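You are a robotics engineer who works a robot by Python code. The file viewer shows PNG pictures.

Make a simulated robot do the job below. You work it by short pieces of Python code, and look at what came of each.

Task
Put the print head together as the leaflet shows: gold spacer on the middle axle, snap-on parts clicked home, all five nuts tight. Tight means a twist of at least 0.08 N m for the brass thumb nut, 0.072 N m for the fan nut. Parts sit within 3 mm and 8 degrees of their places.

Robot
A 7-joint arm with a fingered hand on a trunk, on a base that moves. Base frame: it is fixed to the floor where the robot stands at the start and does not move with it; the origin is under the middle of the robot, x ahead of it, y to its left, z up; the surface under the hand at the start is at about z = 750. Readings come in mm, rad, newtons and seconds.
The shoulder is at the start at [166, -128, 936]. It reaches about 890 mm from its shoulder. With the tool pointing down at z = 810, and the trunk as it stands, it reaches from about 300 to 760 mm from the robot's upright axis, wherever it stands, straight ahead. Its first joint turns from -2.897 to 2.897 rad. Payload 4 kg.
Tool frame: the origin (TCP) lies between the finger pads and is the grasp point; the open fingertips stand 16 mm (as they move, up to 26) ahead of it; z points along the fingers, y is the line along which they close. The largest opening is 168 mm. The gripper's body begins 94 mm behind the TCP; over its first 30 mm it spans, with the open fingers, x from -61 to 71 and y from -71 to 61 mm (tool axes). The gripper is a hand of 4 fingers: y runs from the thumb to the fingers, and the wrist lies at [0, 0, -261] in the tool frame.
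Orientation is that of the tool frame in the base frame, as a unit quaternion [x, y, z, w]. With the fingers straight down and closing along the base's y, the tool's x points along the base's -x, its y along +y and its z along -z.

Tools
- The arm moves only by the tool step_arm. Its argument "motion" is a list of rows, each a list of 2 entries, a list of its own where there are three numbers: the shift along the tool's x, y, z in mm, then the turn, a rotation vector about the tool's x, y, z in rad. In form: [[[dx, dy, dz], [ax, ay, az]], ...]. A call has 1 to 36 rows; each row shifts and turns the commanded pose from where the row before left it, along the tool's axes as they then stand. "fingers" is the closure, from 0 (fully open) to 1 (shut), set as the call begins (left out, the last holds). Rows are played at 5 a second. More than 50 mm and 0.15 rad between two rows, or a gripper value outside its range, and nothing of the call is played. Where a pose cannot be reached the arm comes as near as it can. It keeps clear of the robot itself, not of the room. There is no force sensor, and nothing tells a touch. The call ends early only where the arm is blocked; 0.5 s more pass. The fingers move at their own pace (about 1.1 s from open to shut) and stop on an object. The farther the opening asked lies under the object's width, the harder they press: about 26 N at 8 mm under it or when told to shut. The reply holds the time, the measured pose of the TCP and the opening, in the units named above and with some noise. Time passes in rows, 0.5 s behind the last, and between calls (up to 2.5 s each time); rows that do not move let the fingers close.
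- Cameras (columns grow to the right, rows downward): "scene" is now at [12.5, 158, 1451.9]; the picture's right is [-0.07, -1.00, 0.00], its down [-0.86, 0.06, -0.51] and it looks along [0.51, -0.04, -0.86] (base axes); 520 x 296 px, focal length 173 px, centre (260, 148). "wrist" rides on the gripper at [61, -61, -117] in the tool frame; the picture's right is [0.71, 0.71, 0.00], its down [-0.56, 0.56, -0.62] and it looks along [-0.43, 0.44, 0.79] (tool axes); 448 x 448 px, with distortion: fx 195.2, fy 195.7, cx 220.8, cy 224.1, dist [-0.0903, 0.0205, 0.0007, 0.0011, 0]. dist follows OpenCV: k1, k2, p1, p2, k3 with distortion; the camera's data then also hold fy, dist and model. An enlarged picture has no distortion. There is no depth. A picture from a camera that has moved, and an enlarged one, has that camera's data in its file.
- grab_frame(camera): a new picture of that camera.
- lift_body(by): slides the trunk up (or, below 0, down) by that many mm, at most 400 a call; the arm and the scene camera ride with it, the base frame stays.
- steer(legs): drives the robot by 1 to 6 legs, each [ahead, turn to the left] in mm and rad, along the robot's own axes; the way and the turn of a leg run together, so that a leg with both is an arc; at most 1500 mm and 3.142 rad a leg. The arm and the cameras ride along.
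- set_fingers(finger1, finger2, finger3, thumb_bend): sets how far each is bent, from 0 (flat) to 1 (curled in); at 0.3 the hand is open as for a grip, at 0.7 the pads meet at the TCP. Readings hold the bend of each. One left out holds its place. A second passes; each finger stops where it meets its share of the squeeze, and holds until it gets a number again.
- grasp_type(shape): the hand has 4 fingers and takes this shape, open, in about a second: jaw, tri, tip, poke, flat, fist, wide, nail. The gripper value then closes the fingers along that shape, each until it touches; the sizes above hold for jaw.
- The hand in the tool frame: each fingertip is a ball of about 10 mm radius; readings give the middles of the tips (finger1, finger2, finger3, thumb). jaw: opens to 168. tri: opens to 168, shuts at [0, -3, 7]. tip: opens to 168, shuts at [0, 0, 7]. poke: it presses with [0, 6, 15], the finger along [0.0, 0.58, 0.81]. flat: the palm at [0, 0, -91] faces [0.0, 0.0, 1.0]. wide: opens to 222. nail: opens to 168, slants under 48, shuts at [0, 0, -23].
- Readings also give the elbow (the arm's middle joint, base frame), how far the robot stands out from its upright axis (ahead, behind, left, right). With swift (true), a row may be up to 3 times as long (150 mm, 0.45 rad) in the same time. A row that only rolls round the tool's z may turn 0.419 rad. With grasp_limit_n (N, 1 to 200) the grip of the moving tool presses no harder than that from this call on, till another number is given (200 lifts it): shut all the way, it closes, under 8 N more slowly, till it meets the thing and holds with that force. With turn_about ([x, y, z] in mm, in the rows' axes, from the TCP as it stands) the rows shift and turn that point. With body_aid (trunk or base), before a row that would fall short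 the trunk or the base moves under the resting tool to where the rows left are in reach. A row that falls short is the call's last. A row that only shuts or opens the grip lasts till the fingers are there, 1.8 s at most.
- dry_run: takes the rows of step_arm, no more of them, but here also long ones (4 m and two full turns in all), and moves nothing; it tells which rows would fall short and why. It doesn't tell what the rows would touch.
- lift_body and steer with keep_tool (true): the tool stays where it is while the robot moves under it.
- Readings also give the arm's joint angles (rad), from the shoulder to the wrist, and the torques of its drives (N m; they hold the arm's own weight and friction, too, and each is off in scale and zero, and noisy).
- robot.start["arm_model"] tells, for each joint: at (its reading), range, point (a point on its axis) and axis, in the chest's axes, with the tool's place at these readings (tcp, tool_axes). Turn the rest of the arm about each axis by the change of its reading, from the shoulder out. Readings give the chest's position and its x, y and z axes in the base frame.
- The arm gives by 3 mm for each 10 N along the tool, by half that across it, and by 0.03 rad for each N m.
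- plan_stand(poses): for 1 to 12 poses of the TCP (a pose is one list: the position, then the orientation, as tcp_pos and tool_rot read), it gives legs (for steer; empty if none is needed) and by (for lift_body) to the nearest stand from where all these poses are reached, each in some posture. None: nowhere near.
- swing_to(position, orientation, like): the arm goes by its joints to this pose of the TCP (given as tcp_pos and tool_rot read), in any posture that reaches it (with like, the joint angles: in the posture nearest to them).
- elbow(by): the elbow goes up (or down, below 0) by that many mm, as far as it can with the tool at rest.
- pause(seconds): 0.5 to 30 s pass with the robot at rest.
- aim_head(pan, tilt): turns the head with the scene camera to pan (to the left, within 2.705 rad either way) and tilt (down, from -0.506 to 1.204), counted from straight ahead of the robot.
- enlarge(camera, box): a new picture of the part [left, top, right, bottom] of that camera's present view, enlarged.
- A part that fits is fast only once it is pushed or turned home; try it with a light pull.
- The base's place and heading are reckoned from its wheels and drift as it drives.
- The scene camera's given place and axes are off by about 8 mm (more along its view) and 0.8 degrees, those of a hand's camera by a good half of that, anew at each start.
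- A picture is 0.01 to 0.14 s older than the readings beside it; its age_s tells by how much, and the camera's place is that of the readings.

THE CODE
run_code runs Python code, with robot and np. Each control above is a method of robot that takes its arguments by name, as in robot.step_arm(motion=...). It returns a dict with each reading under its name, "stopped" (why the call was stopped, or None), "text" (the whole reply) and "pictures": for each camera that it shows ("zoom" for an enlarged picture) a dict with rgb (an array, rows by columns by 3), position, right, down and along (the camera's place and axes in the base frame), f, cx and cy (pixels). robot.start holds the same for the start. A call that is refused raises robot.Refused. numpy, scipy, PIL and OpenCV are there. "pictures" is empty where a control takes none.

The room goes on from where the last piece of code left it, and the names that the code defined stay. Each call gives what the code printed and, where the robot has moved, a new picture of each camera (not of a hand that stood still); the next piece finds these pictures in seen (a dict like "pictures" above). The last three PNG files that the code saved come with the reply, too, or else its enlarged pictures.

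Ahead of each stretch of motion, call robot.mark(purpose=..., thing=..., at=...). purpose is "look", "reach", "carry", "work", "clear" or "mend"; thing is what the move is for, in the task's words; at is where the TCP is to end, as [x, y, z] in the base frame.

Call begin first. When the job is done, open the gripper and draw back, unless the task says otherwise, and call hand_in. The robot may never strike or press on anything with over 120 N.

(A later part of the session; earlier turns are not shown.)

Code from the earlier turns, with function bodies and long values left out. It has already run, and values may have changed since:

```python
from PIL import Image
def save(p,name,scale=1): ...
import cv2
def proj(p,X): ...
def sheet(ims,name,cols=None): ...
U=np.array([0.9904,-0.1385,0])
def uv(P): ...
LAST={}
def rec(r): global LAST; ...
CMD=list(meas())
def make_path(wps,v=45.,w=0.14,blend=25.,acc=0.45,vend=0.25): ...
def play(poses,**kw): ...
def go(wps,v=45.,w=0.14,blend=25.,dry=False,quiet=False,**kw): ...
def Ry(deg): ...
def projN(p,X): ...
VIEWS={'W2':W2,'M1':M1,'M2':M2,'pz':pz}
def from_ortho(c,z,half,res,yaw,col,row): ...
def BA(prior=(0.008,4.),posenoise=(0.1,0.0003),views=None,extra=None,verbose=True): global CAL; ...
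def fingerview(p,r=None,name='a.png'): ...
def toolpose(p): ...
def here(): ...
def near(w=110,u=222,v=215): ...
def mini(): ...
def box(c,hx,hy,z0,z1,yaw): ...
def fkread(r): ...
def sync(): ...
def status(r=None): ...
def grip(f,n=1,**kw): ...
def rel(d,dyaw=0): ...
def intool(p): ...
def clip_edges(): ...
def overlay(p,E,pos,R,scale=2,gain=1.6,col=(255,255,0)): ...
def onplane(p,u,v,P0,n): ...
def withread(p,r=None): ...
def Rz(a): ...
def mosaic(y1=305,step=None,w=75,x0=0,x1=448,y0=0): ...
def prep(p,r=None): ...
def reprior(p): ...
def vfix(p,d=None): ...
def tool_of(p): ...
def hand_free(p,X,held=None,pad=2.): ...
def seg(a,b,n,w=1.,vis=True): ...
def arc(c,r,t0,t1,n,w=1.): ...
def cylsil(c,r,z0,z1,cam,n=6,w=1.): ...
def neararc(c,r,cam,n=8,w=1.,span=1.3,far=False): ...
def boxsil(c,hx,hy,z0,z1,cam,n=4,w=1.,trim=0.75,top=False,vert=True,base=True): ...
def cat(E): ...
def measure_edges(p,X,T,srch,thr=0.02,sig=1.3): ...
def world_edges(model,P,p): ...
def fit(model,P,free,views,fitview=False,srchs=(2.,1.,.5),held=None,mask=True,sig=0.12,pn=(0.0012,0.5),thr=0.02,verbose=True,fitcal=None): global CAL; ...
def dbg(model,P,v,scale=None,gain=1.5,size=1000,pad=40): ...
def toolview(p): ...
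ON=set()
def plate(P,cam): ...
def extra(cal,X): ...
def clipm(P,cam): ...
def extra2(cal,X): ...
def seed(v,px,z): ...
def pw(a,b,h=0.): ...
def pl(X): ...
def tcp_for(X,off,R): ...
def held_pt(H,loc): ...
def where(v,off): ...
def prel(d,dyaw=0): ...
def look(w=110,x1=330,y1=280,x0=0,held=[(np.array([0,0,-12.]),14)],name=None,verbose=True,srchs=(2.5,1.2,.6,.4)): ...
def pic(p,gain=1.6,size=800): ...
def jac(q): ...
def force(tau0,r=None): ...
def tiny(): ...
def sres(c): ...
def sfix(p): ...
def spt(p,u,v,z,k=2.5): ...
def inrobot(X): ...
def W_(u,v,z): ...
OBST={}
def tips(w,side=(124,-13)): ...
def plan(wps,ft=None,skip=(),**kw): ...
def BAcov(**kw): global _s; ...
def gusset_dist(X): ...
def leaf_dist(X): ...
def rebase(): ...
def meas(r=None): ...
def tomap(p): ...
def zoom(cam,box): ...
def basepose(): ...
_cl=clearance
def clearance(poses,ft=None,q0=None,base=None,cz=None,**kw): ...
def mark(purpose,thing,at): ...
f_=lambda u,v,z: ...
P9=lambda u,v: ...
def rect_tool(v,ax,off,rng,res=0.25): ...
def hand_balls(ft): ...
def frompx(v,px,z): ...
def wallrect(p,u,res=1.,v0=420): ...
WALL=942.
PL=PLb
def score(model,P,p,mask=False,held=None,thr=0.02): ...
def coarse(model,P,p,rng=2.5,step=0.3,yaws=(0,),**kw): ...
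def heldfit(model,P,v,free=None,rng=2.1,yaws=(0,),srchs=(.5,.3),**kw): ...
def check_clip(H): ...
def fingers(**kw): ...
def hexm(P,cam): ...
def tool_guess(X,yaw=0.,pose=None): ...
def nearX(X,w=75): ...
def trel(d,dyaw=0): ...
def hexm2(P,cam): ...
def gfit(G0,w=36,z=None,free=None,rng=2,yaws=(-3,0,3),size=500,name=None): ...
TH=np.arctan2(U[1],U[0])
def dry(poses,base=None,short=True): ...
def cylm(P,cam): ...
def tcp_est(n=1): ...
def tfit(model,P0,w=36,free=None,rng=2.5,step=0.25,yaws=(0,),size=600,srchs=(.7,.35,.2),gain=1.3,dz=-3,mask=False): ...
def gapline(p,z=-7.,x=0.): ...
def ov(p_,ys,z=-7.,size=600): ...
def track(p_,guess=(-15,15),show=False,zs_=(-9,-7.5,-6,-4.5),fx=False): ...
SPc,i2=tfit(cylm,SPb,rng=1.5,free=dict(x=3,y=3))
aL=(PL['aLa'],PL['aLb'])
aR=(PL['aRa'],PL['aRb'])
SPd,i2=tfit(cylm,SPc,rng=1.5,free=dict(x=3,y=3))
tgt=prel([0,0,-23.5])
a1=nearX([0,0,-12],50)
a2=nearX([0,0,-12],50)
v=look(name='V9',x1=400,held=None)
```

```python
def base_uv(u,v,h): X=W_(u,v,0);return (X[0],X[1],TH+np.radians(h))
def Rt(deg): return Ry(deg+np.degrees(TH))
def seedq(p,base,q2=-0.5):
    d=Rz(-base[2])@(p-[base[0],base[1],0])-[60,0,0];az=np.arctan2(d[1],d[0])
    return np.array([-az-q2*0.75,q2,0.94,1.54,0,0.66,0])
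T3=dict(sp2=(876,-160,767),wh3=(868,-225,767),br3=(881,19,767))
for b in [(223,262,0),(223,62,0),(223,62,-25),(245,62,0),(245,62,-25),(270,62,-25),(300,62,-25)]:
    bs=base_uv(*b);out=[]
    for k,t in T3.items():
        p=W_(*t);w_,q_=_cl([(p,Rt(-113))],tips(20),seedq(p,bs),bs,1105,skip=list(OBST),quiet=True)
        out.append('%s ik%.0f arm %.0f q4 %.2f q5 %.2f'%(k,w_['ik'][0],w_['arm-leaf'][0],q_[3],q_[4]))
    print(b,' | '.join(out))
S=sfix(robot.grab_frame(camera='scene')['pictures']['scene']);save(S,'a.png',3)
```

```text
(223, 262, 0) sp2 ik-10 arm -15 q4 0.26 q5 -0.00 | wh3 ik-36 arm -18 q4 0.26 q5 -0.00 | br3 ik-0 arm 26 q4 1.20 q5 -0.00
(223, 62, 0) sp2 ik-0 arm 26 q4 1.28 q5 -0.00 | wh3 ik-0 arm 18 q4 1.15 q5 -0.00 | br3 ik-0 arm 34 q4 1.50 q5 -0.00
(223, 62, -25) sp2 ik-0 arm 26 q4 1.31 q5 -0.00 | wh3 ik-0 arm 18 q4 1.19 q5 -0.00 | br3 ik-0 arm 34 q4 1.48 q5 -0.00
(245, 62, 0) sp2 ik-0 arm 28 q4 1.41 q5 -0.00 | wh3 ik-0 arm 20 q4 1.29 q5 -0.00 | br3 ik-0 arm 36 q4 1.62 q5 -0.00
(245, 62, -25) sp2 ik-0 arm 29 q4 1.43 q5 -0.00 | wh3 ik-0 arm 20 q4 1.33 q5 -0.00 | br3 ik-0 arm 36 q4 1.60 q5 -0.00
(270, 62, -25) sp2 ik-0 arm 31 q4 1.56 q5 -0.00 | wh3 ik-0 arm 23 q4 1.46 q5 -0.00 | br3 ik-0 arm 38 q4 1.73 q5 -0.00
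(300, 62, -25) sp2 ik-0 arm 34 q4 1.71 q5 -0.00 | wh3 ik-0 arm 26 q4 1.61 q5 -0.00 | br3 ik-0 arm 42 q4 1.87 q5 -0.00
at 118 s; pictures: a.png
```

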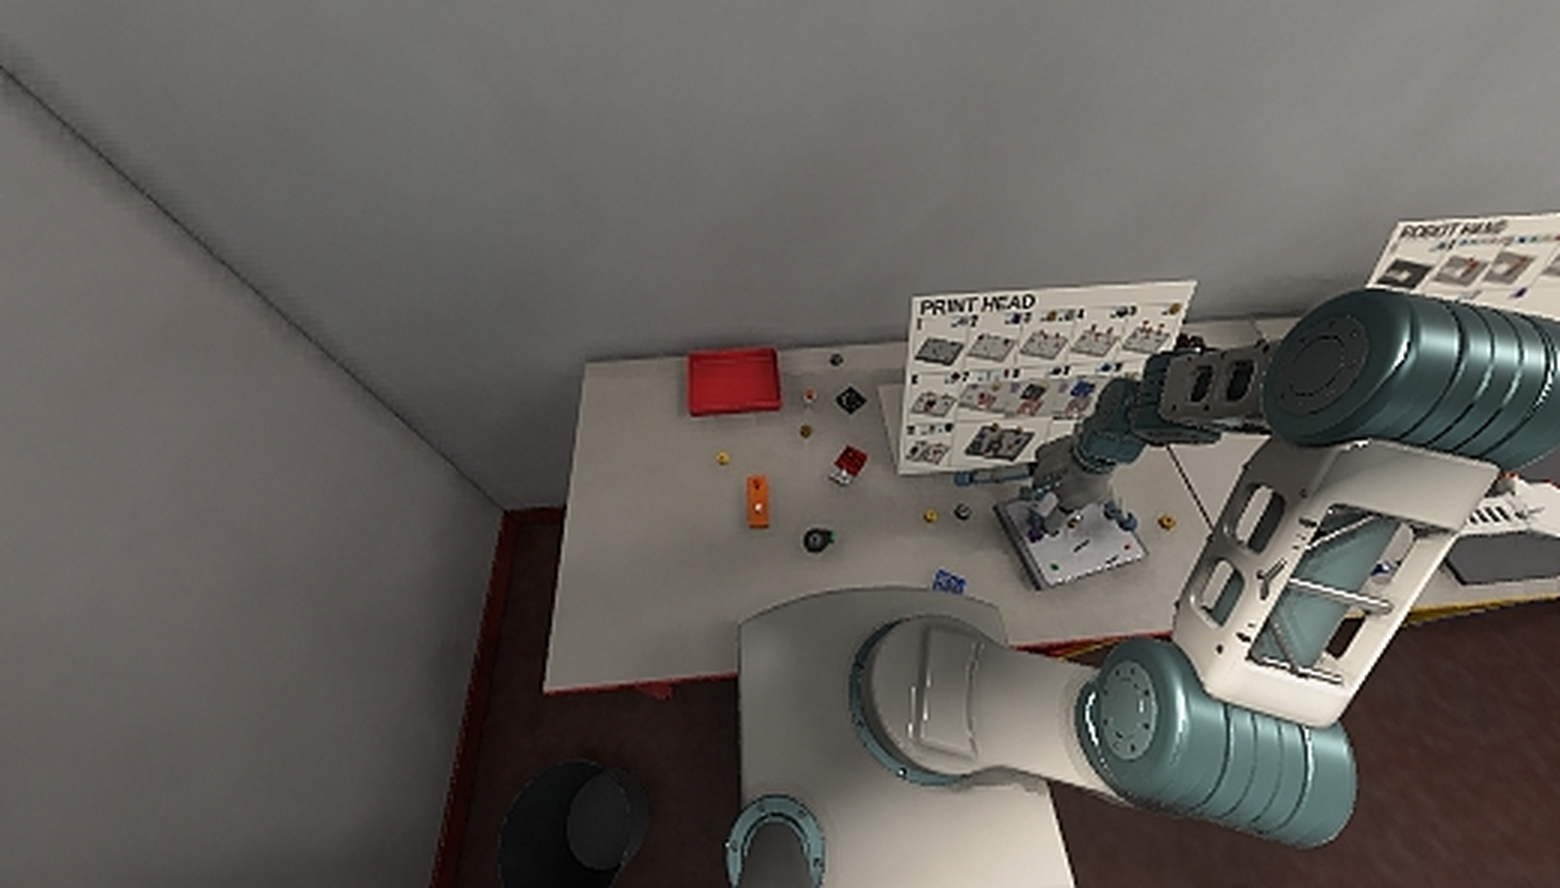

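```python
names=[k for k,x in globals().items() if isinstance(x,dict) and 'rgb' in x and x['rgb'].shape[:2]==(296,520) and x['f']<200]
print([(k,np.round(globals()[k]['position']).tolist(),np.round(globals()[k]['along'],2).tolist()) for k in names])
sheet([Image.fromarray(np.clip(globals()[k]['rgb']*1.3,0,255).astype(np.uint8)) for k in names[:12]]+[Image.fromarray(robot.start['pictures']['wrist']['rgb'])],'a.png',3)
```

```text
[('S', [309.0, 392.0, 1533.0], [0.49, -0.13, -0.86]), ('S2', [192.0, 398.0, 1452.0], [0.5, -0.11, -0.86]), ('Zs', [12.0, 158.0, 1452.0], [0.51, -0.04, -0.86]), ('S_', [309.0, 392.0, 1531.0], [0.49, -0.13, -0.86])]
at 118 s; pictures: a.png
```

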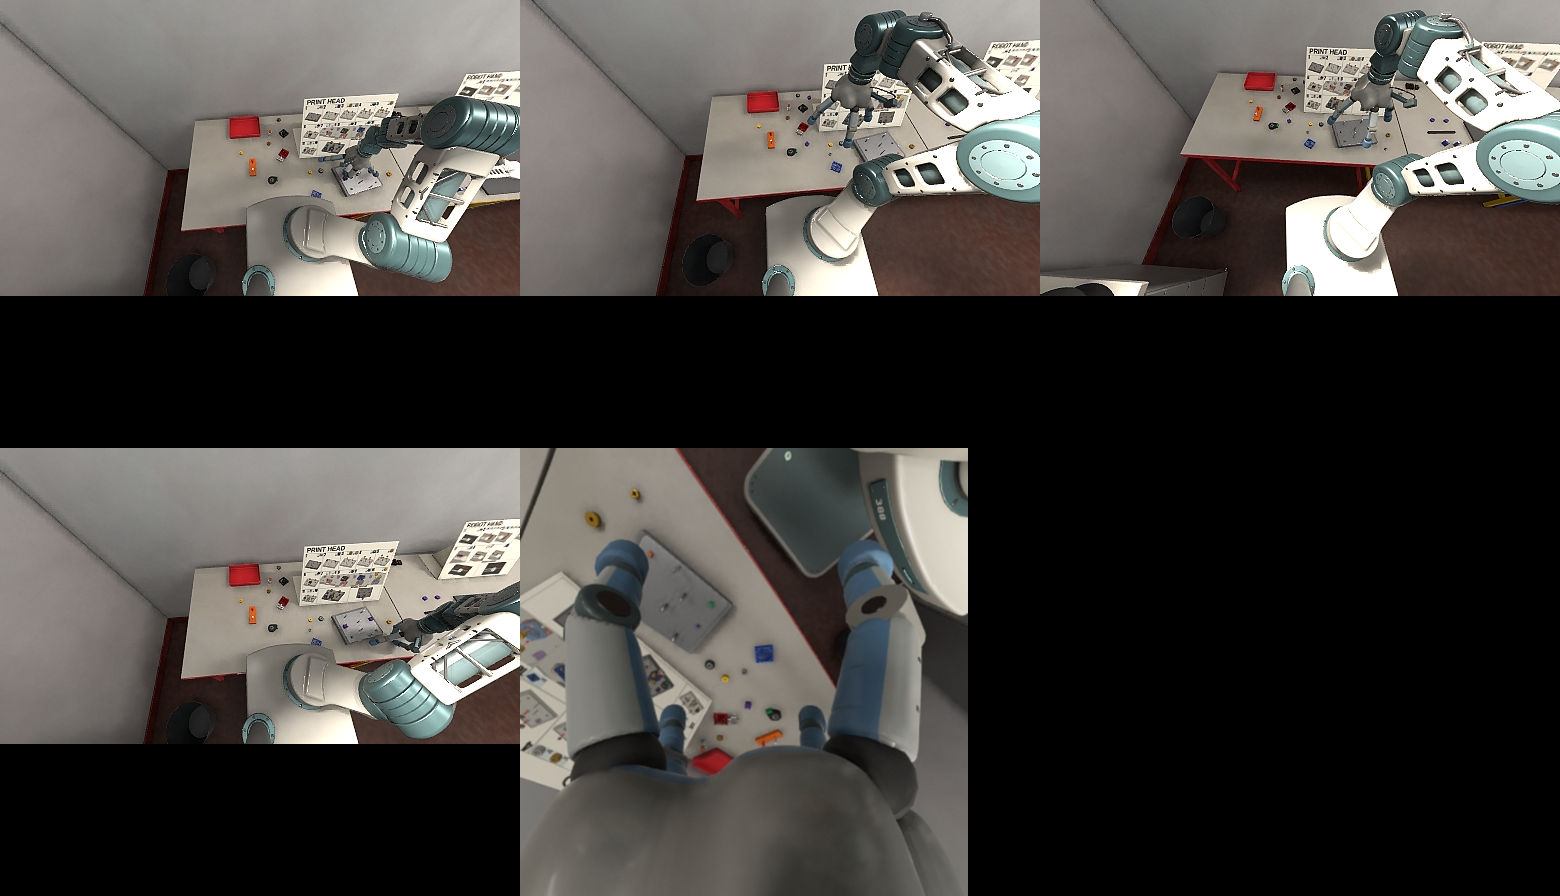

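```python
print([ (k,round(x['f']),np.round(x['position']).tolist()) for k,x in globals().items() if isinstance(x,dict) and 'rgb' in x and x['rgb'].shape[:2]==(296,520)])
p0=sfix(robot.start['pictures']['scene'])
img=cv2.resize(np.clip(p0['rgb'][130:296,110:520]*1.8,0,255).astype(np.uint8),None,fx=4,fy=4,interpolation=cv2.INTER_CUBIC)
def P_(X): return tuple(((proj(p0,X)-[110,130]+.5)*4).astype(int))
for u_ in range(-100,901,100):
    cv2.line(img,P_(W_(u_,-700,0)),P_(W_(u_,900,0)),(0,255,0),1);cv2.putText(img,str(u_),P_(W_(u_,-500,0)),0,.5,(255,255,0),1)
for v_ in range(-700,901,100):
    cv2.line(img,P_(W_(-100,v_,0)),P_(W_(900,v_,0)),(0,255,0),1);cv2.putText(img,str(v_),P_(W_(100,v_,0)),0,.5,(0,255,255),1)
Image.fromarray(img).save('a.png')
```

```text
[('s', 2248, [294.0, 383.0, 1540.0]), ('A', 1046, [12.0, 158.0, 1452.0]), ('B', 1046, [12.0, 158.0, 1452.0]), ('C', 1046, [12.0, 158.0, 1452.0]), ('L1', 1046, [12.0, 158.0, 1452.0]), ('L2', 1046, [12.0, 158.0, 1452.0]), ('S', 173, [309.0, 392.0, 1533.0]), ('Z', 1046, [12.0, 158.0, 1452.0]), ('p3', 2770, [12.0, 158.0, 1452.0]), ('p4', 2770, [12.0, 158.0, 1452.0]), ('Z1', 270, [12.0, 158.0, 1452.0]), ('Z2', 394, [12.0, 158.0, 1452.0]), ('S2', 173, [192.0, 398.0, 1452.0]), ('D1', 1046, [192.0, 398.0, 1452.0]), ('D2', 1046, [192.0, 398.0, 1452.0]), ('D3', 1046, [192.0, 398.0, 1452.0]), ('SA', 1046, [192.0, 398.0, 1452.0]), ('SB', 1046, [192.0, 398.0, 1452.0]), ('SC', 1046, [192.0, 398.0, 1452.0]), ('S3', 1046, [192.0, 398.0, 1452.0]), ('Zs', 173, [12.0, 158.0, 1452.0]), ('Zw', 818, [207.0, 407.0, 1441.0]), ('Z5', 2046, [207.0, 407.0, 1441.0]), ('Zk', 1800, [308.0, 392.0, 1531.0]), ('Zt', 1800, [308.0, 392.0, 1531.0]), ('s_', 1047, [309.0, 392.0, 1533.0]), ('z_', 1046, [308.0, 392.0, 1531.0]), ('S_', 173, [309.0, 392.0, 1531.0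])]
at 118 s; pictures: a.png
```

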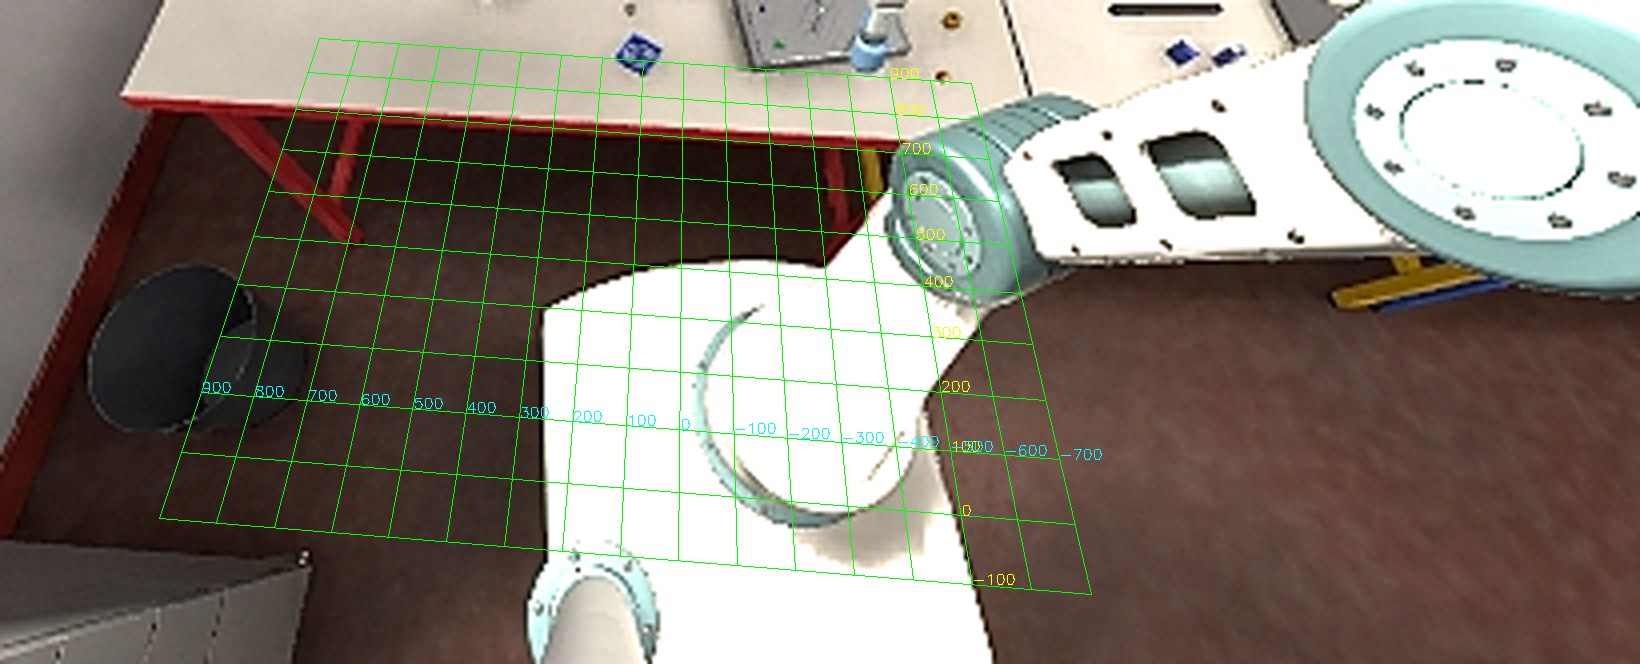

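```python
b0,cz=basepose();print(uv(np.array([b0[0],b0[1],0])),np.degrees(b0[2]-TH))
tgt=(W_(515,-30,1000),CMD[1].copy())
mark('clear','grey spacer',tgt[0])
go([rel([0,0,45]),tgt])
def sim_legs(legs,b=None):
    x,y,h=basepose()[0] if b is None else b
    for L,t in legs:
        c=L if abs(t)<1e-9 else L*2*np.sin(t/2)/t
        x+=c*np.cos(h+t/2);y+=c*np.sin(h+t/2);h+=t;print('  ',np.round(uv(np.array([x,y,0]))[:2]),round(np.degrees(h-TH),1))
    return x,y,h
legs=[[-158,1.31],[-158,-1.31+(TH-b0[2])]]
sim_legs(legs)
```

```text
[223.791 261.927   0.   ] -0.7875813373434881
t 119.4 tcp [ 505.  -100.6 1000.8] err [-0.9  0.4  0.8] roterr mrad [ 3. -1.  7.] yaw -119.6 w 22.9
   q [1.909, -1.48, 0.056, 2.018, -0.005, 1.068, -0.061] tau [-0.18, -0.13, -8.48, -5.68, 0.02, 0.02, -0.07] cz 1107.2 tips [-0.4, 20.9, 7.5] [-0.2, -20.5, 5.7]
   [106. 174.] 74.3
   [-11.  85.] 0.0
at 119 s; pictures: scene, wrist
```

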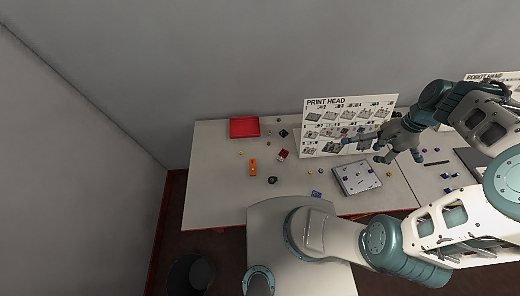

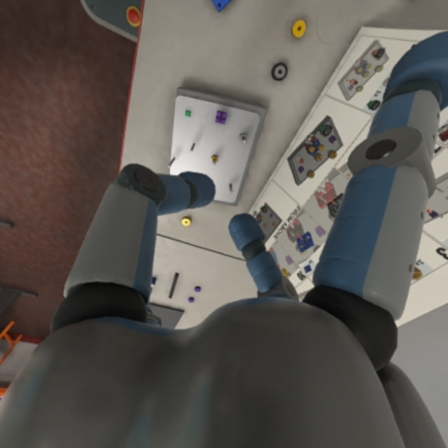

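```python
mark('reach','second grey spacer',W_(515-235,-30-177,1000))
r=rec(robot.steer(legs=legs));print(r['stopped'],r['time_s'],r['robot x, y, heading']);sync()
b0,cz=basepose();print(uv(np.array([b0[0],b0[1],0])),np.degrees(b0[2]-TH),cz)
v=look(name='V10',x1=400,held=None,srchs=(8,5,2.5,1.2,0.6),w=110);dbg(plate,PL,v,size=900).save('a.png')
```

```text
None 126.4 [-1.9, 85.4, -0.132]
[-14.14   82.338   0.   ] 0.48538139814459946 1107.7
  view 0 edges 90/216 inl 58 mad 0.079 d [ 2.6 -0.5  1.2] [ 3.5  -2.01 -0.66] sd [0.61 0.54 0.44]
  tool in plate [-249.43  -86.75  225.51] tilt mrad [1.2 4. ] yaw -122.01 true-read [ 3.3  3.  -0.3]
at 126 s; pictures: scene, wrist, a.png
```

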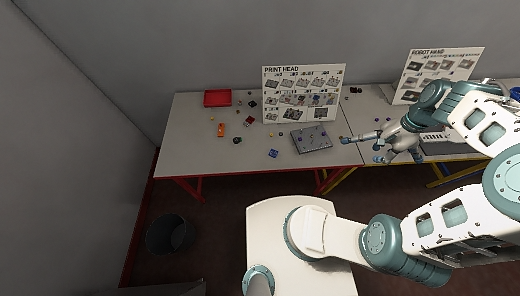

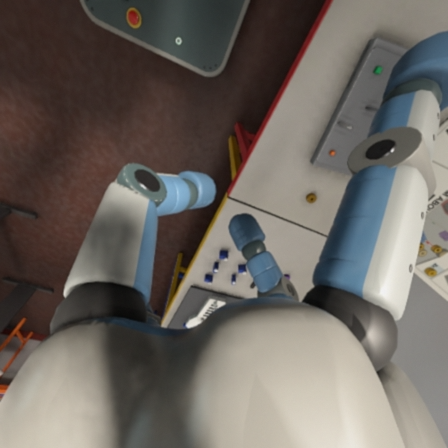

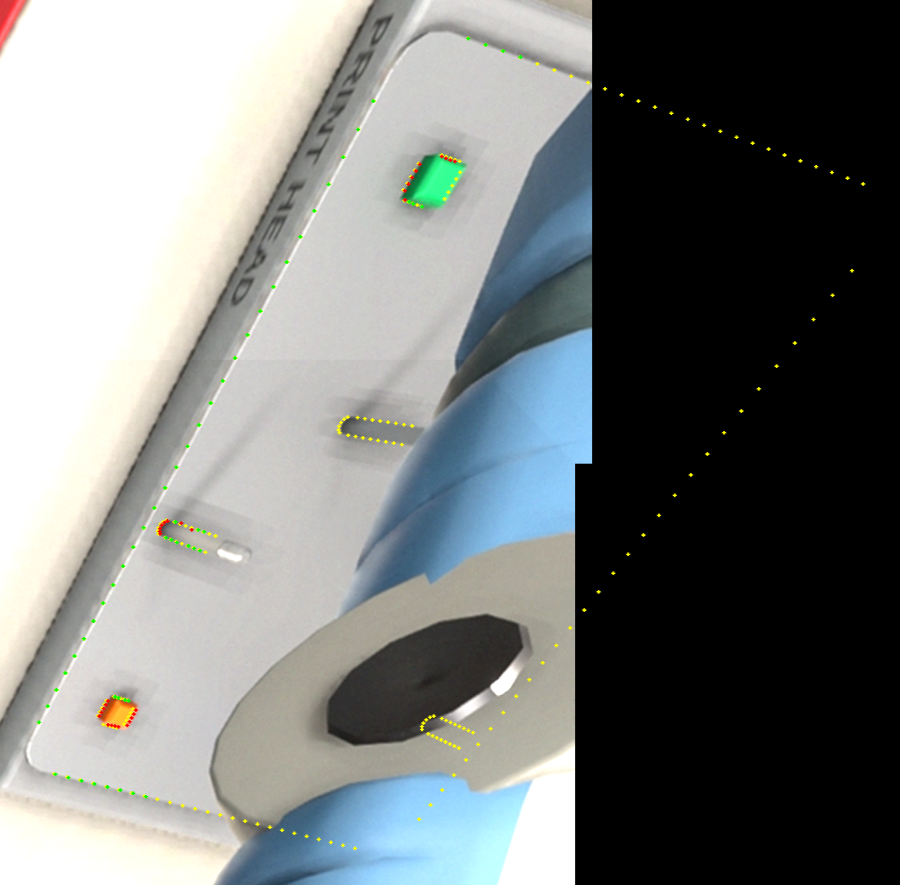

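```python
mark('reach','second grey spacer',meas()[0]+U*228)
r=rec(robot.steer(legs=[[228,0.0]]));print(r['stopped'],r['time_s'],r['robot x, y, heading']);sync()
b0,cz=basepose();print(uv(np.array([b0[0],b0[1],0])),np.degrees(b0[2]-TH),cz,uv(CMD[0]))
v=look(name='V11',x1=400,held=None,srchs=(8,5,2.5,1.2,0.6),w=110);dbg(plate,PL,v,size=900).save('a.png')
```

```text
None 128.2 [232.5, 59.5, -0.139]
[220.808  85.406   0.   ] 0.04051245861200122 1106.7 [ 516.74  -203.203 1000.9  ]
  view 0 edges 151/216 inl 146 mad 0.083 d [ 1.8 -0.8  1.5] [-1.11 -2.05 -0.35] sd [0.41 0.4  0.34]
  tool in plate [ -26.29 -131.53  225.88] tilt mrad [0.6 4.2] yaw -122.59 true-read [-1.9  2.  -1.1]
at 128 s; pictures: scene, wrist, a.png
```

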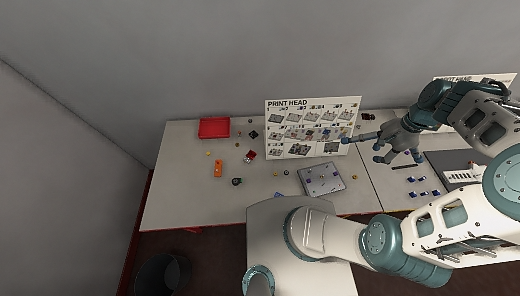

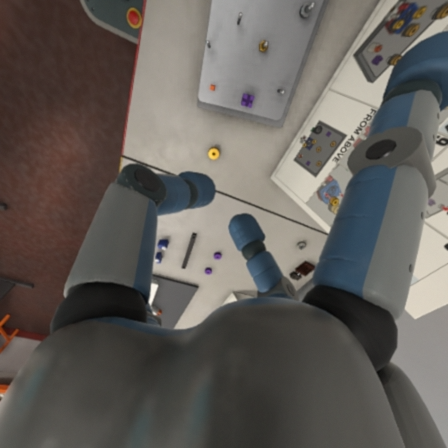

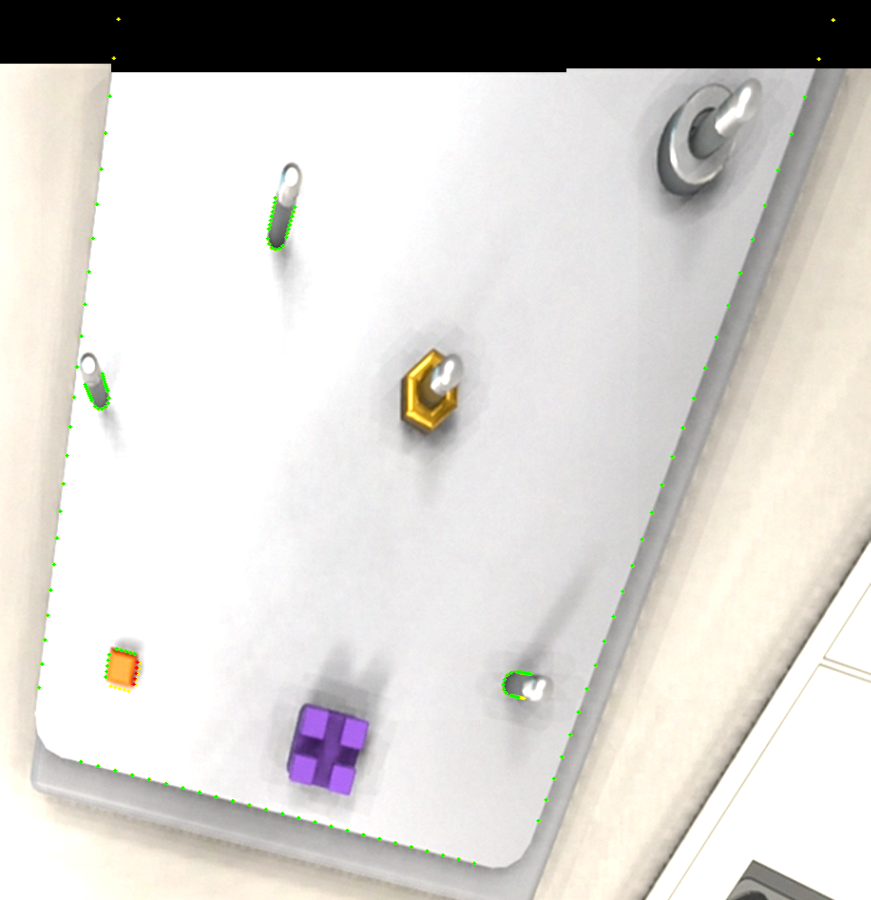

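```python
print(WALL)
Rk=Rt(-113)
wps=[(W_(700,-180,1060),Rk),(W_(858,-160,1062),Rk),(W_(862,-160,990),Rk)]
plan(wps,ft=tips(22));print(dry(make_path(wps)))
wps2=wps+[(W_(864,-160,830),Rk),(W_(876,-160,780),Rk),(W_(876,-160,767),Rk)]
plan(wps2,ft=tips(22),skip=('spacer2',));print(dry(make_path(wps2)))
for z in(1000,950,900,850,800,767):
    p=W_(np.interp(z,[767,780,830,990],[876,876,864,862]),-160,z);print(z,_cl([(p,Rk)],tips(22),seedq(p,basepose()[0]),basepose()[0],1105,skip=['spacer2'],quiet=True)[0])
```

```text
942.0
clear {'ik': (-0.0, 36), 'arm-leaf': (194.1, 36), 'hand-leaf': (22.7, 36), 'wall': (19.0, 36), 'table': (220.5, 36)} q [ 1.02 -0.82  0.82  0.9   0.    1.42  0.19]
every row is in reach
clear {'ik': (-0.0, 55), 'arm-leaf': (11.6, 55), 'hand-leaf': (18.2, 36), 'wall': (5.0, 55), 'table': (-2.5, 55)} q [ 1.02 -0.81  1.24  0.91 -0.    0.98  0.2 ]
every row is in reach
1000 {'ik': (-0.0, 0), 'arm-leaf': (206.9, 0), 'hand-leaf': (27.5, 0), 'wall': (19.0, 0), 'table': (230.5, 0)}
950 {'ik': (-0.0, 0), 'arm-leaf': (160.0, 0), 'hand-leaf': (21.3, 0), 'wall': (18.5, 0), 'table': (180.5, 0)}
900 {'ik': (-0.0, 0), 'arm-leaf': (115.0, 0), 'hand-leaf': (21.5, 0), 'wall': (17.9, 0), 'table': (130.5, 0)}
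850 {'ik': (-0.0, 0), 'arm-leaf': (73.9, 0), 'hand-leaf': (28.9, 0), 'wall': (17.2, 0), 'table': (80.5, 0)}
800 {'ik': (-0.0, 0), 'arm-leaf': (41.1, 0), 'hand-leaf': (23.2, 0), 'wall': (9.8, 0), 'table': (30.5, 0)}
767 {'ik': (-0.0, 0), 'arm-leaf': (23.2, 0), 'hand-leaf': (19.4, 0), 'wall': (5.0, 0), 'table': (-2.5, 0)}
at 128 s; pictures: scene, wrist
```

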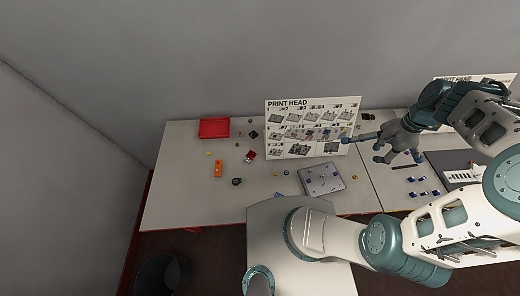

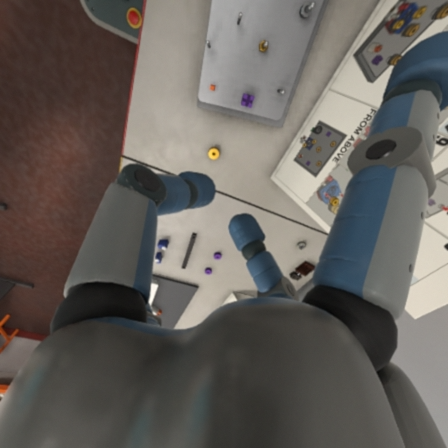

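```python
mark('reach','second grey spacer',wps[-1][0])
go(wps,blend=30)
plan([(W_(864,-160,830),Rk),(W_(876,-160,780),Rk),(W_(876,-160,767),Rk)],ft=tips(22),skip=('spacer2',))
M11=mosaic(w=110,x1=448,y1=305);VIEWS['M11']=M11
img=np.clip(vfix(M11)['rgb']*1.3,0,255).astype(np.uint8);vp=vfix(M11)
for nm in('spacer2','wheel3','brass3'):
    o=OBST[nm];u=proj(vp,np.array([o[0],o[1],o[3]]));cv2.circle(img,tuple(u.astype(int)),4,(255,0,0),-1)
for a_,b_ in[(W_(784,100,1016),W_(784,-238,1016)),(W_(930,100,750),W_(930,-400,750)),(W_(826,100,750),W_(826,-238,750)),(W_(814,-152,753),W_(757,-152,960))]:
    for t in np.linspace(0,1,60):
        q,z=projN(vp,(a_+(b_-a_)*t)[None]);
        if z[0]>10 and abs(q).max()<5000: cv2.circle(img,tuple(q[0].astype(int)),3,(0,255,0),-1)
Image.fromarray(img).resize((1550,1100)).save('a.png')
```

```text
t 131.5 tcp [ 833.1 -280.2  989.2] err [ 1.5 -2.3 -0.8] roterr mrad [-2. -4. -7.] yaw -121.3 w 22.9
   q [0.986, -0.766, 0.798, 0.942, 0.0, 1.398, 0.187] tau [0.17, -0.48, -17.5, -5.59, -0.18, -0.08, -0.01] cz 1105.8 tips [-0.4, 20.9, 7.5] [-0.2, -20.5, 5.7]
clear {'ik': (-0.0, 20), 'arm-leaf': (13.5, 20), 'hand-leaf': (17.9, 1), 'wall': (5.0, 20), 'table': (-2.5, 20)} q [ 0.98 -0.77  1.22  0.97 -0.    0.96  0.19]
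at 131 s; pictures: scene, wrist, a.png
```

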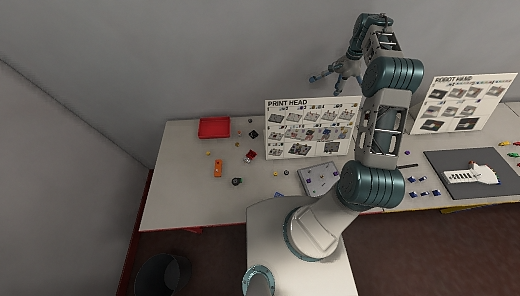

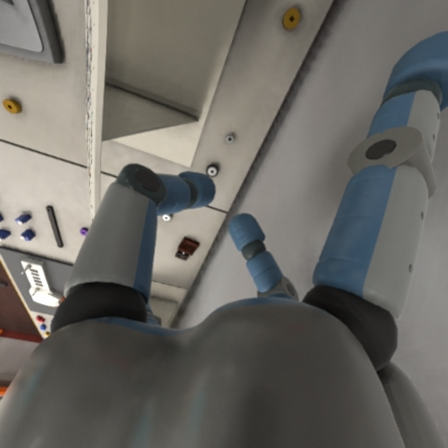

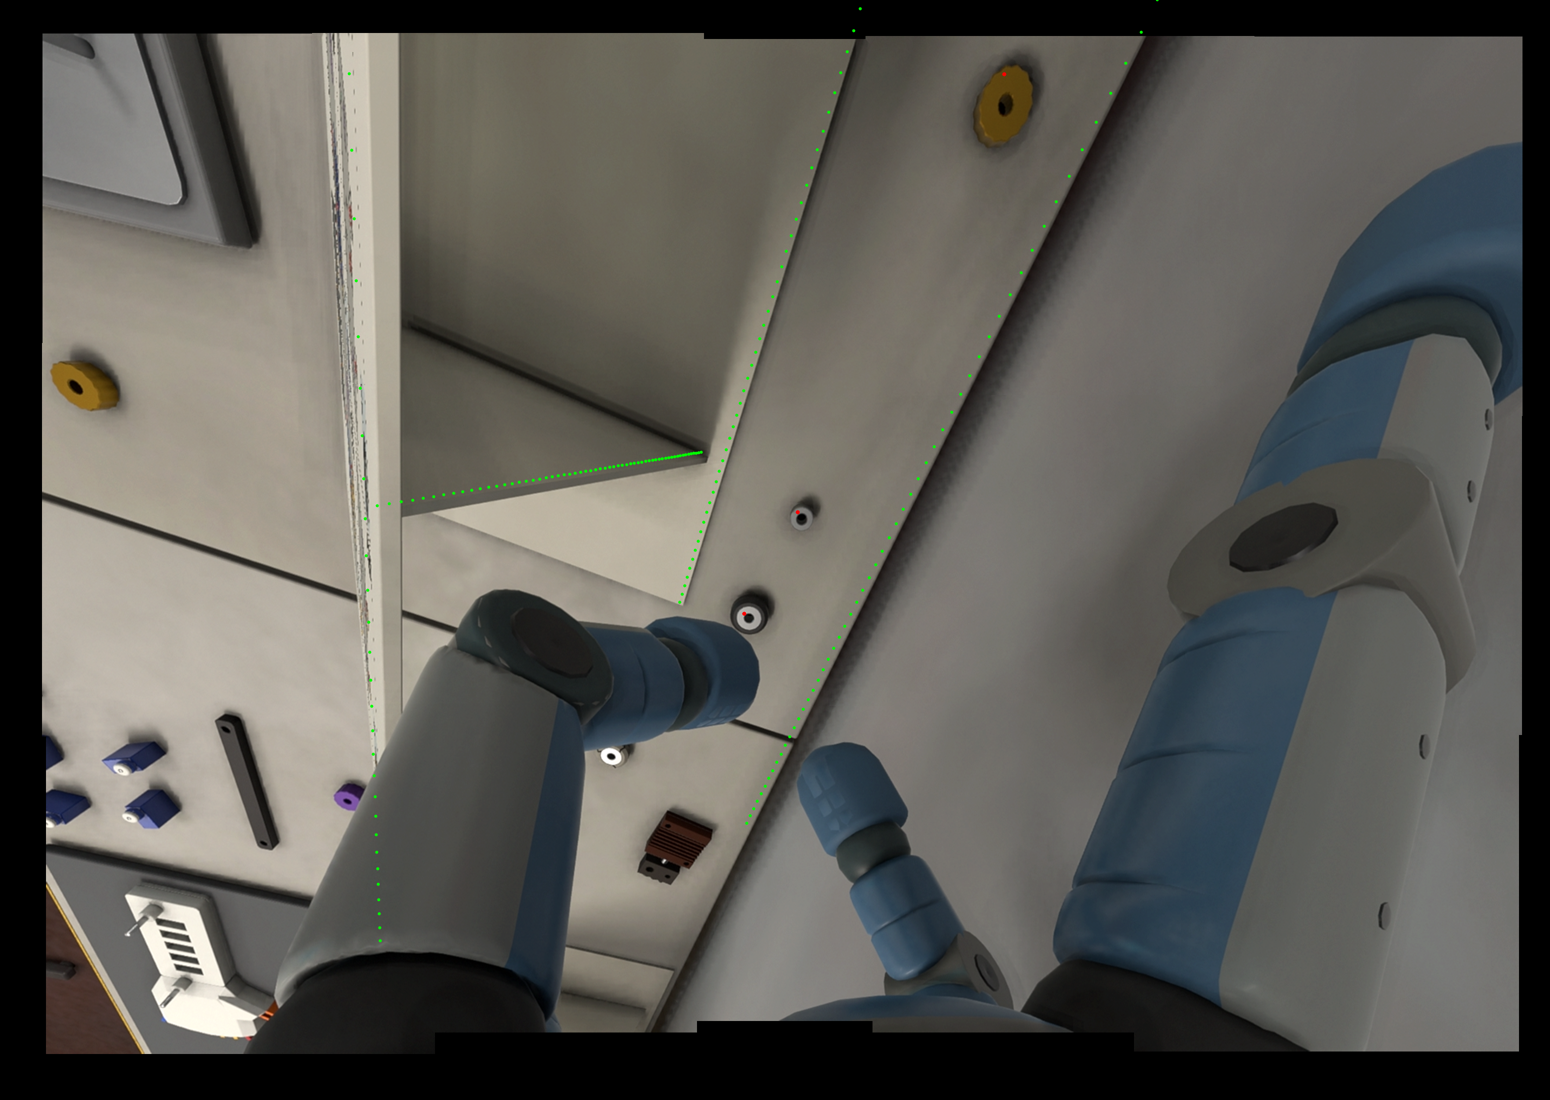

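```python
def locate(view,X,R,H,c=.5,rng=6,name=None,free=None,step=.5):
    P0=dict(x=X[0],y=X[1],z=X[2],yaw=0,R=R,H=H,c=c);p=vfix(view) if 'given' in view else view
    Pc=coarse(cylm,P0,p,rng=rng,step=step)
    P=fit(cylm,Pc,free or dict(x=5,y=5),[view],srchs=(1.2,.6),mask=False)
    return P,dbg(cylm,P,view,size=400,pad=25)
ims=[];LOC={}
for nm,X,R,H in(('spacer2',W_(878,-162,758.3),6.45,8.6),('wheel3',W_(870,-227,761),12,11),('brass3',W_(886,10,762),11,12)):
    P,i=locate(M11,X,R,H,rng=8,free=dict(x=5,y=5,R=1,H=2));LOC[nm]=P;ims.append(i);print(nm,uv(np.array([P['x'],P['y'],P['z']])))
sheet(ims,'a.png',3)
print(LAST['elbow'])
mark('reach','second grey spacer',CMD[0])
r=rec(robot.elbow(by=45));print(r['text'][:200]);status();print(LAST['elbow'])
LEAF1=W_(790,188,1013);LEAF0=W_(640,186,750)
plan([(W_(864,-162,830),Rk),(W_(878,-162,780),Rk),(W_(878,-162,767),Rk)],ft=tips(22),skip=('spacer2',))
```

```text
view 0 edges 29/36 inl 27 mad 0.054
   x=846.09(0.05) y=-281.87(0.07) R=6.10(0.05) H=10.74(0.60)
spacer2 [ 877.004 -161.984  758.3  ]
  view 0 edges 29/36 inl 21 mad 0.063
   x=829.18(0.04) y=-344.66(0.08) R=11.70(0.05) H=11.72(0.47)
wheel3 [ 868.959 -226.509  761.   ]
  view 0 edges 33/36 inl 19 mad 0.092
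   x=885.73(0.07) y=-109.26(0.07) R=10.79(0.06) H=12.74(0.52)
brass3 [892.364  14.459 762.   ]
[563.2, -181.0, 1259.7]
time_s: 132.5
tcp_pos: [833.4, -279.7, 989.3]
tool_rot: [0.871, 0.492, 0.003, 0.001]
grip_width: 22.9
shape: tip
bend: [0.05, 0.64, 0.04, 0.64]
fingertips: [[123.9, -0.1, -12.3], [-0.4, 20.9, 7.5], [-
t 132.5 tcp [ 833.4 -279.7  989.3] err [ 1.8 -1.8 -0.7] roterr mrad [ 1. -6. -2.] yaw -121.1 w 22.9
   q [0.609, -0.276, 0.639, 1.216, -0.01, 1.283, 0.082] tau [0.96, -0.73, -15.62, -5.78, -0.05, -0.07, -0.08] cz 1108.1 tips [-0.4, 20.9, 7.5] [-0.2, -20.5, 5.7]
[576.0, -151.8, 1296.9]
clear {'ik': (-0.0, 20), 'arm-leaf': (23.8, 20), 'hand-leaf': (12.4, 1), 'wall': (3.0, 20), 'table': (-2.5, 20)} q [ 0.6  -0.27  1.1   1.22 -0.    0.82  0.08]
at 133 s; pictures: scene, wrist, a.png
```

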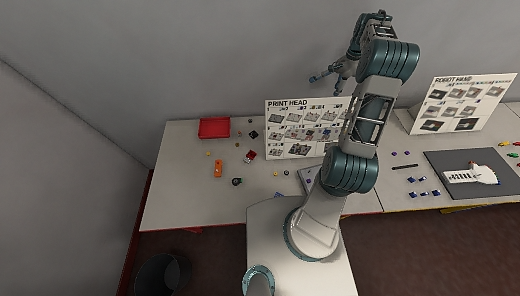

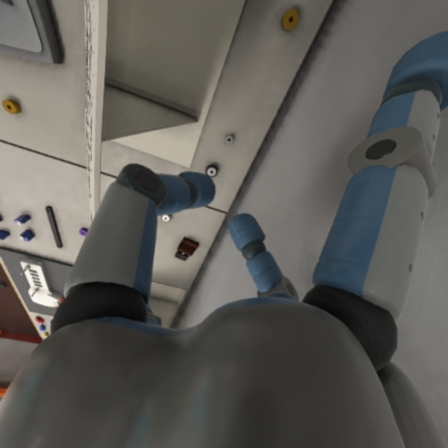

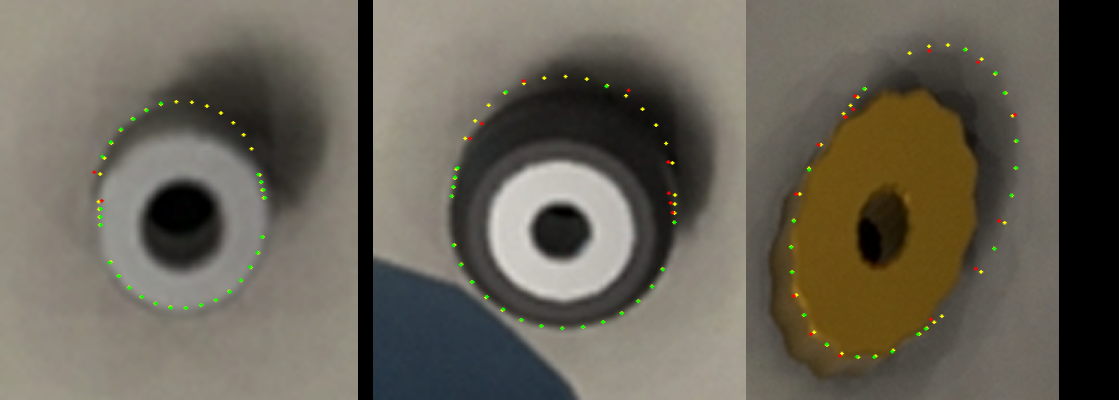

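```python
WALL=944.
for nm in('spacer2','wheel3'): P=LOC[nm];OBST[nm]=(P['x'],P['y'],OBST[nm][2],OBST[nm][3])
S2p=np.array([LOC['spacer2']['x'],LOC['spacer2']['y'],758.3])
wps=[(W_(865,-162,835),Rk),(S2p+[0,0,21]-U*1.5,Rk)]
mark('reach','second grey spacer',wps[-1][0])
go(wps,v=40)
plan([rel([0,0,-12])],ft=tips(22),skip=('spacer2',))
P0=dict(tool_guess(S2p,pose=(tcp_est(),meas()[1])),R=6.47,H=8.89,c=.5,yaw=0);print(P0)
SP,i1=tfit(cylm,P0,w=40,rng=3.5,free=dict(x=3,y=3,z=2));i1.save('a.png')
```

```text
t 134.4 tcp [ 844.2 -283.1  777.4] err [-0.4 -1.4 -1.9] roterr mrad [-1. -3. -4.] yaw -121.2 w 22.9
   q [0.585, -0.251, 1.054, 1.258, 0.0, 0.827, 0.073] tau [0.65, -0.97, -18.17, -4.71, -0.03, -0.11, -0.07] cz 1108.1 tips [-0.4, 20.9, 7.5] [-0.2, -20.5, 5.7]
clear {'ik': (-0.0, 2), 'arm-leaf': (22.4, 2), 'hand-leaf': (18.2, 2), 'wall': (7.5, 0), 'table': (-2.2, 2)} q [ 0.58 -0.25  1.08  1.24 -0.    0.81  0.07]
{'x': np.float64(-1.8687376592312133), 'y': np.float64(0.8423063148455145), 'z': np.float64(-19.743441035935398), 'yaw': 0, 'rx': 0, 'ry': 0, 'R': 6.47, 'H': 8.89, 'c': 0.5}
  view 0 edges 36/36 inl 36 mad 0.034
   x=-1.88(0.16) y=-0.32(0.18) z=-19.67(0.42)
at 134 s; pictures: scene, wrist, a.png
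```

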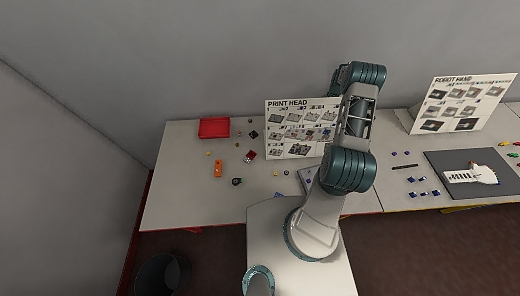

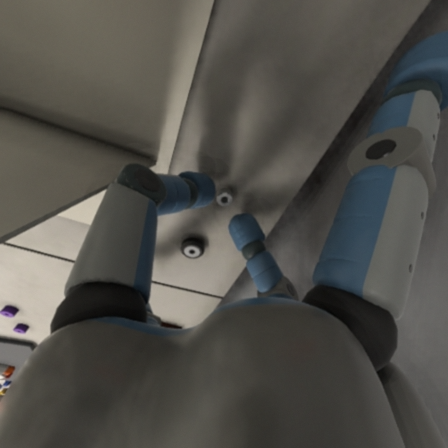

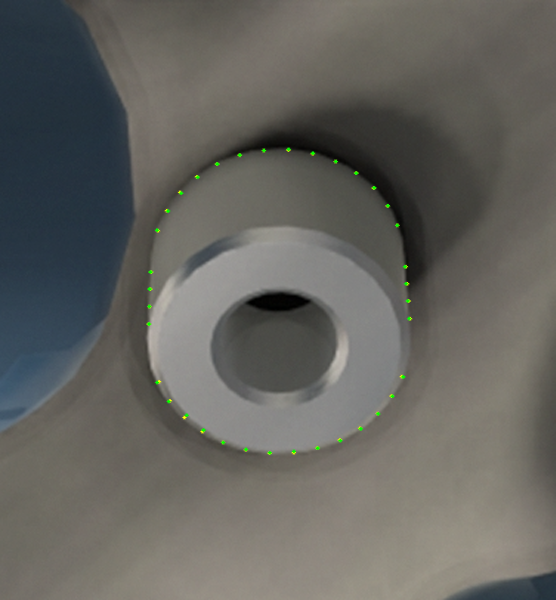

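```python
tau0=np.array(LAST['joint torques'])
tgt=trel([-1.7,-0.7,-10.0]);mark('reach','second grey spacer',tgt[0])
go([trel([-1.7,-0.7,-4]),tgt],v=10,blend=3);print(force(tau0))
SP,i1=tfit(cylm,dict(SP,x=0,y=0,z=-10.3),rng=2,free=dict(x=3,y=3,z=2));i1.save('a.png')
```

```text
t 135.4 tcp [ 845.3 -281.9  767.3] err [ 0.4 -2.1 -2. ] roterr mrad [-2. -4. -4.] yaw -121.2 w 22.9
   q [0.579, -0.251, 1.077, 1.253, 0.0, 0.808, 0.077] tau [-0.31, -0.55, -17.55, -4.84, -0.07, -0.07, -0.03] cz 1108.1 tips [-0.4, 20.9, 7.5] [-0.2, -20.5, 5.7]
[ 0.159  0.303 -0.771]
  view 0 edges 36/36 inl 35 mad 0.022
   x=0.02(0.18) y=0.46(0.18) z=-10.10(0.39)
at 135 s; pictures: scene, wrist, a.png
```

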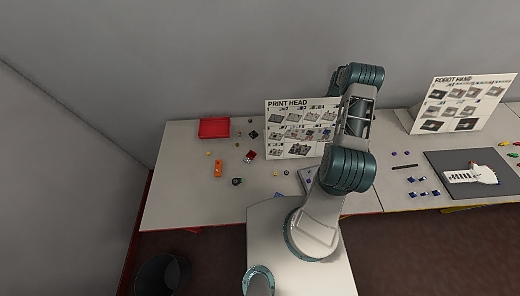

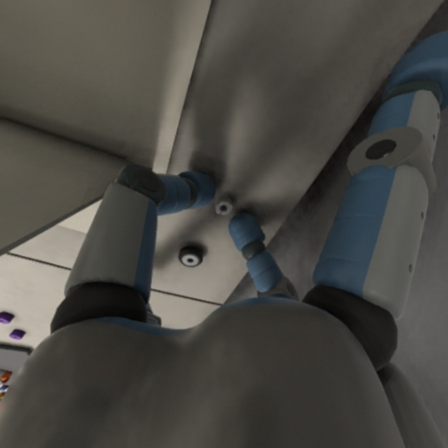

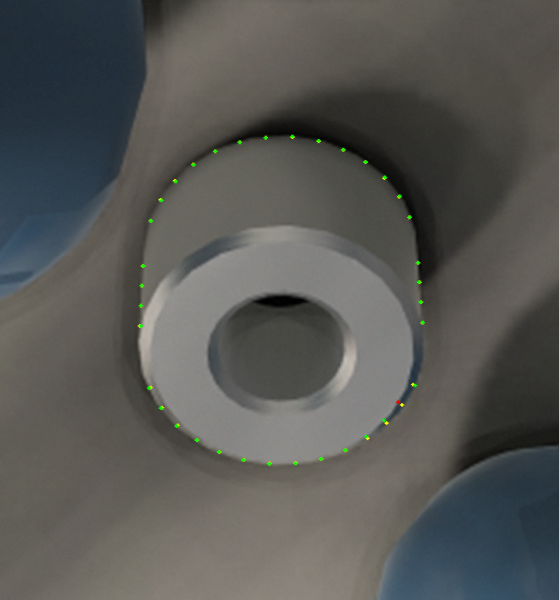

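```python
mark('work','second grey spacer',CMD[0])
grip(1.0,3,grasp_limit_n=1);print(force(tau0),LAST['fingertips'])
SPa,i2=tfit(cylm,SP,rng=1.5,free=dict(x=3,y=3))
pa=nearX([0,0,-8],64);print(track(pa,(-14,15)))
sheet([i2,pic(pa,size=600)],'a.png')
```

```text
t 136.5 tcp [ 845.2 -281.8  767.3] err [ 0.3 -2.  -2. ] roterr mrad [-2. -4. -4.] yaw -121.2 w 8.8
   q [0.581, -0.251, 1.075, 1.255, 0.0, 0.808, 0.077] tau [0.2, -0.47, -17.37, -5.01, -0.09, 0.04, -0.03] cz 1108.1 tips [-0.4, 14.6, 6.9] [0.3, -15.6, 7.5]
[-0.212  0.308 -0.488] [[123.1, 0.3, -12.0], [-0.4, 14.6, 6.9], [-121.6, -0.3, -10.9], [0.3, -15.6, 7.5]]
  view 0 edges 24/36 inl 24 mad 0.029
   x=-0.17(0.04) y=-0.40(0.05)
[(np.float64(-14.77), np.float64(-7.81), np.float64(-2.1), 71), (np.float64(15.23), np.float64(-8.32), np.float64(2.6), 48)]
at 137 s; pictures: scene, wrist, a.png
```

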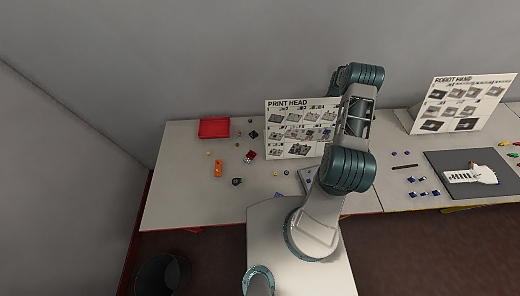

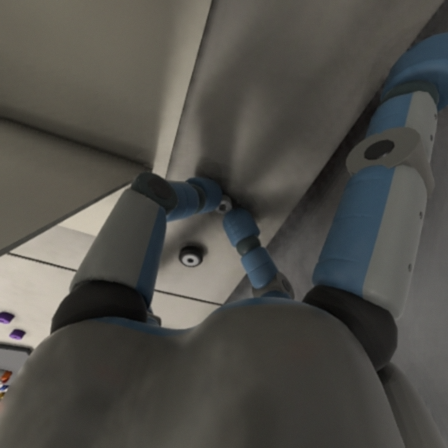

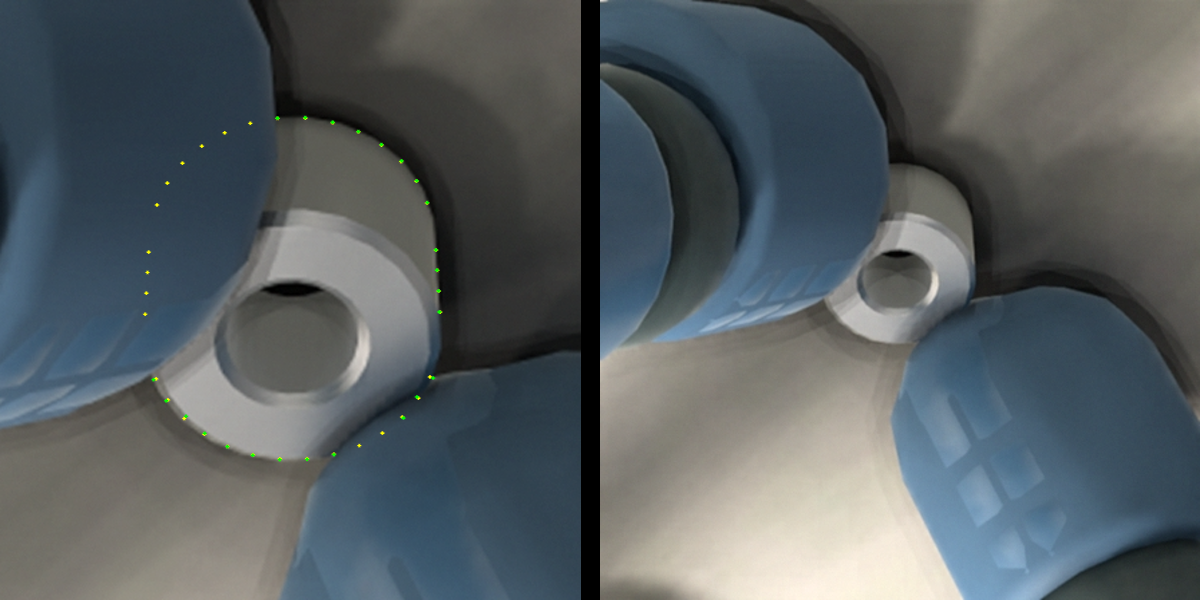

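```python
mark('carry','second grey spacer',CMD[0]+[0,0,6])
play([rel([0,0,0]),rel([0,0,1.5]),rel([0,0,6])]);status();print(force(tau0),LAST['fingertips'])
SPb,i2=tfit(cylm,SPa,rng=2.5,free=dict(x=3,y=3))
pc=nearX([0,0,-8],64);print(track(pc,(-14,15)))
sheet([i2,pic(pc,size=600)],'a.png')
```

```text
t 137.6 tcp [ 845.  -280.8  774.4] err [ 0.1 -1.  -0.9] roterr mrad [-1. -3. -4.] yaw -121.2 w 10.0
   q [0.581, -0.251, 1.061, 1.26, 0.0, 0.819, 0.077] tau [0.19, -0.34, -17.75, -4.84, -0.06, 0.01, -0.03] cz 1108.1 tips [-0.1, 11.6, 6.8] [0.2, -14.4, 5.4]
[-0.252  0.21  -0.14 ] [[122.8, 0.1, -11.1], [-0.1, 11.6, 6.8], [-120.1, 0.3, -10.0], [0.2, -14.4, 5.4]]
  view 0 edges 16/36 inl 13 mad 0.058
   x=-2.82(0.07) y=-2.21(0.08)
[(np.float64(-10.11), np.float64(-8.65), np.float64(-7.3), 68), (np.float64(11.01), np.float64(-8.41), np.float64(2.4), 44)]
at 138 s; pictures: scene, wrist, a.png
```

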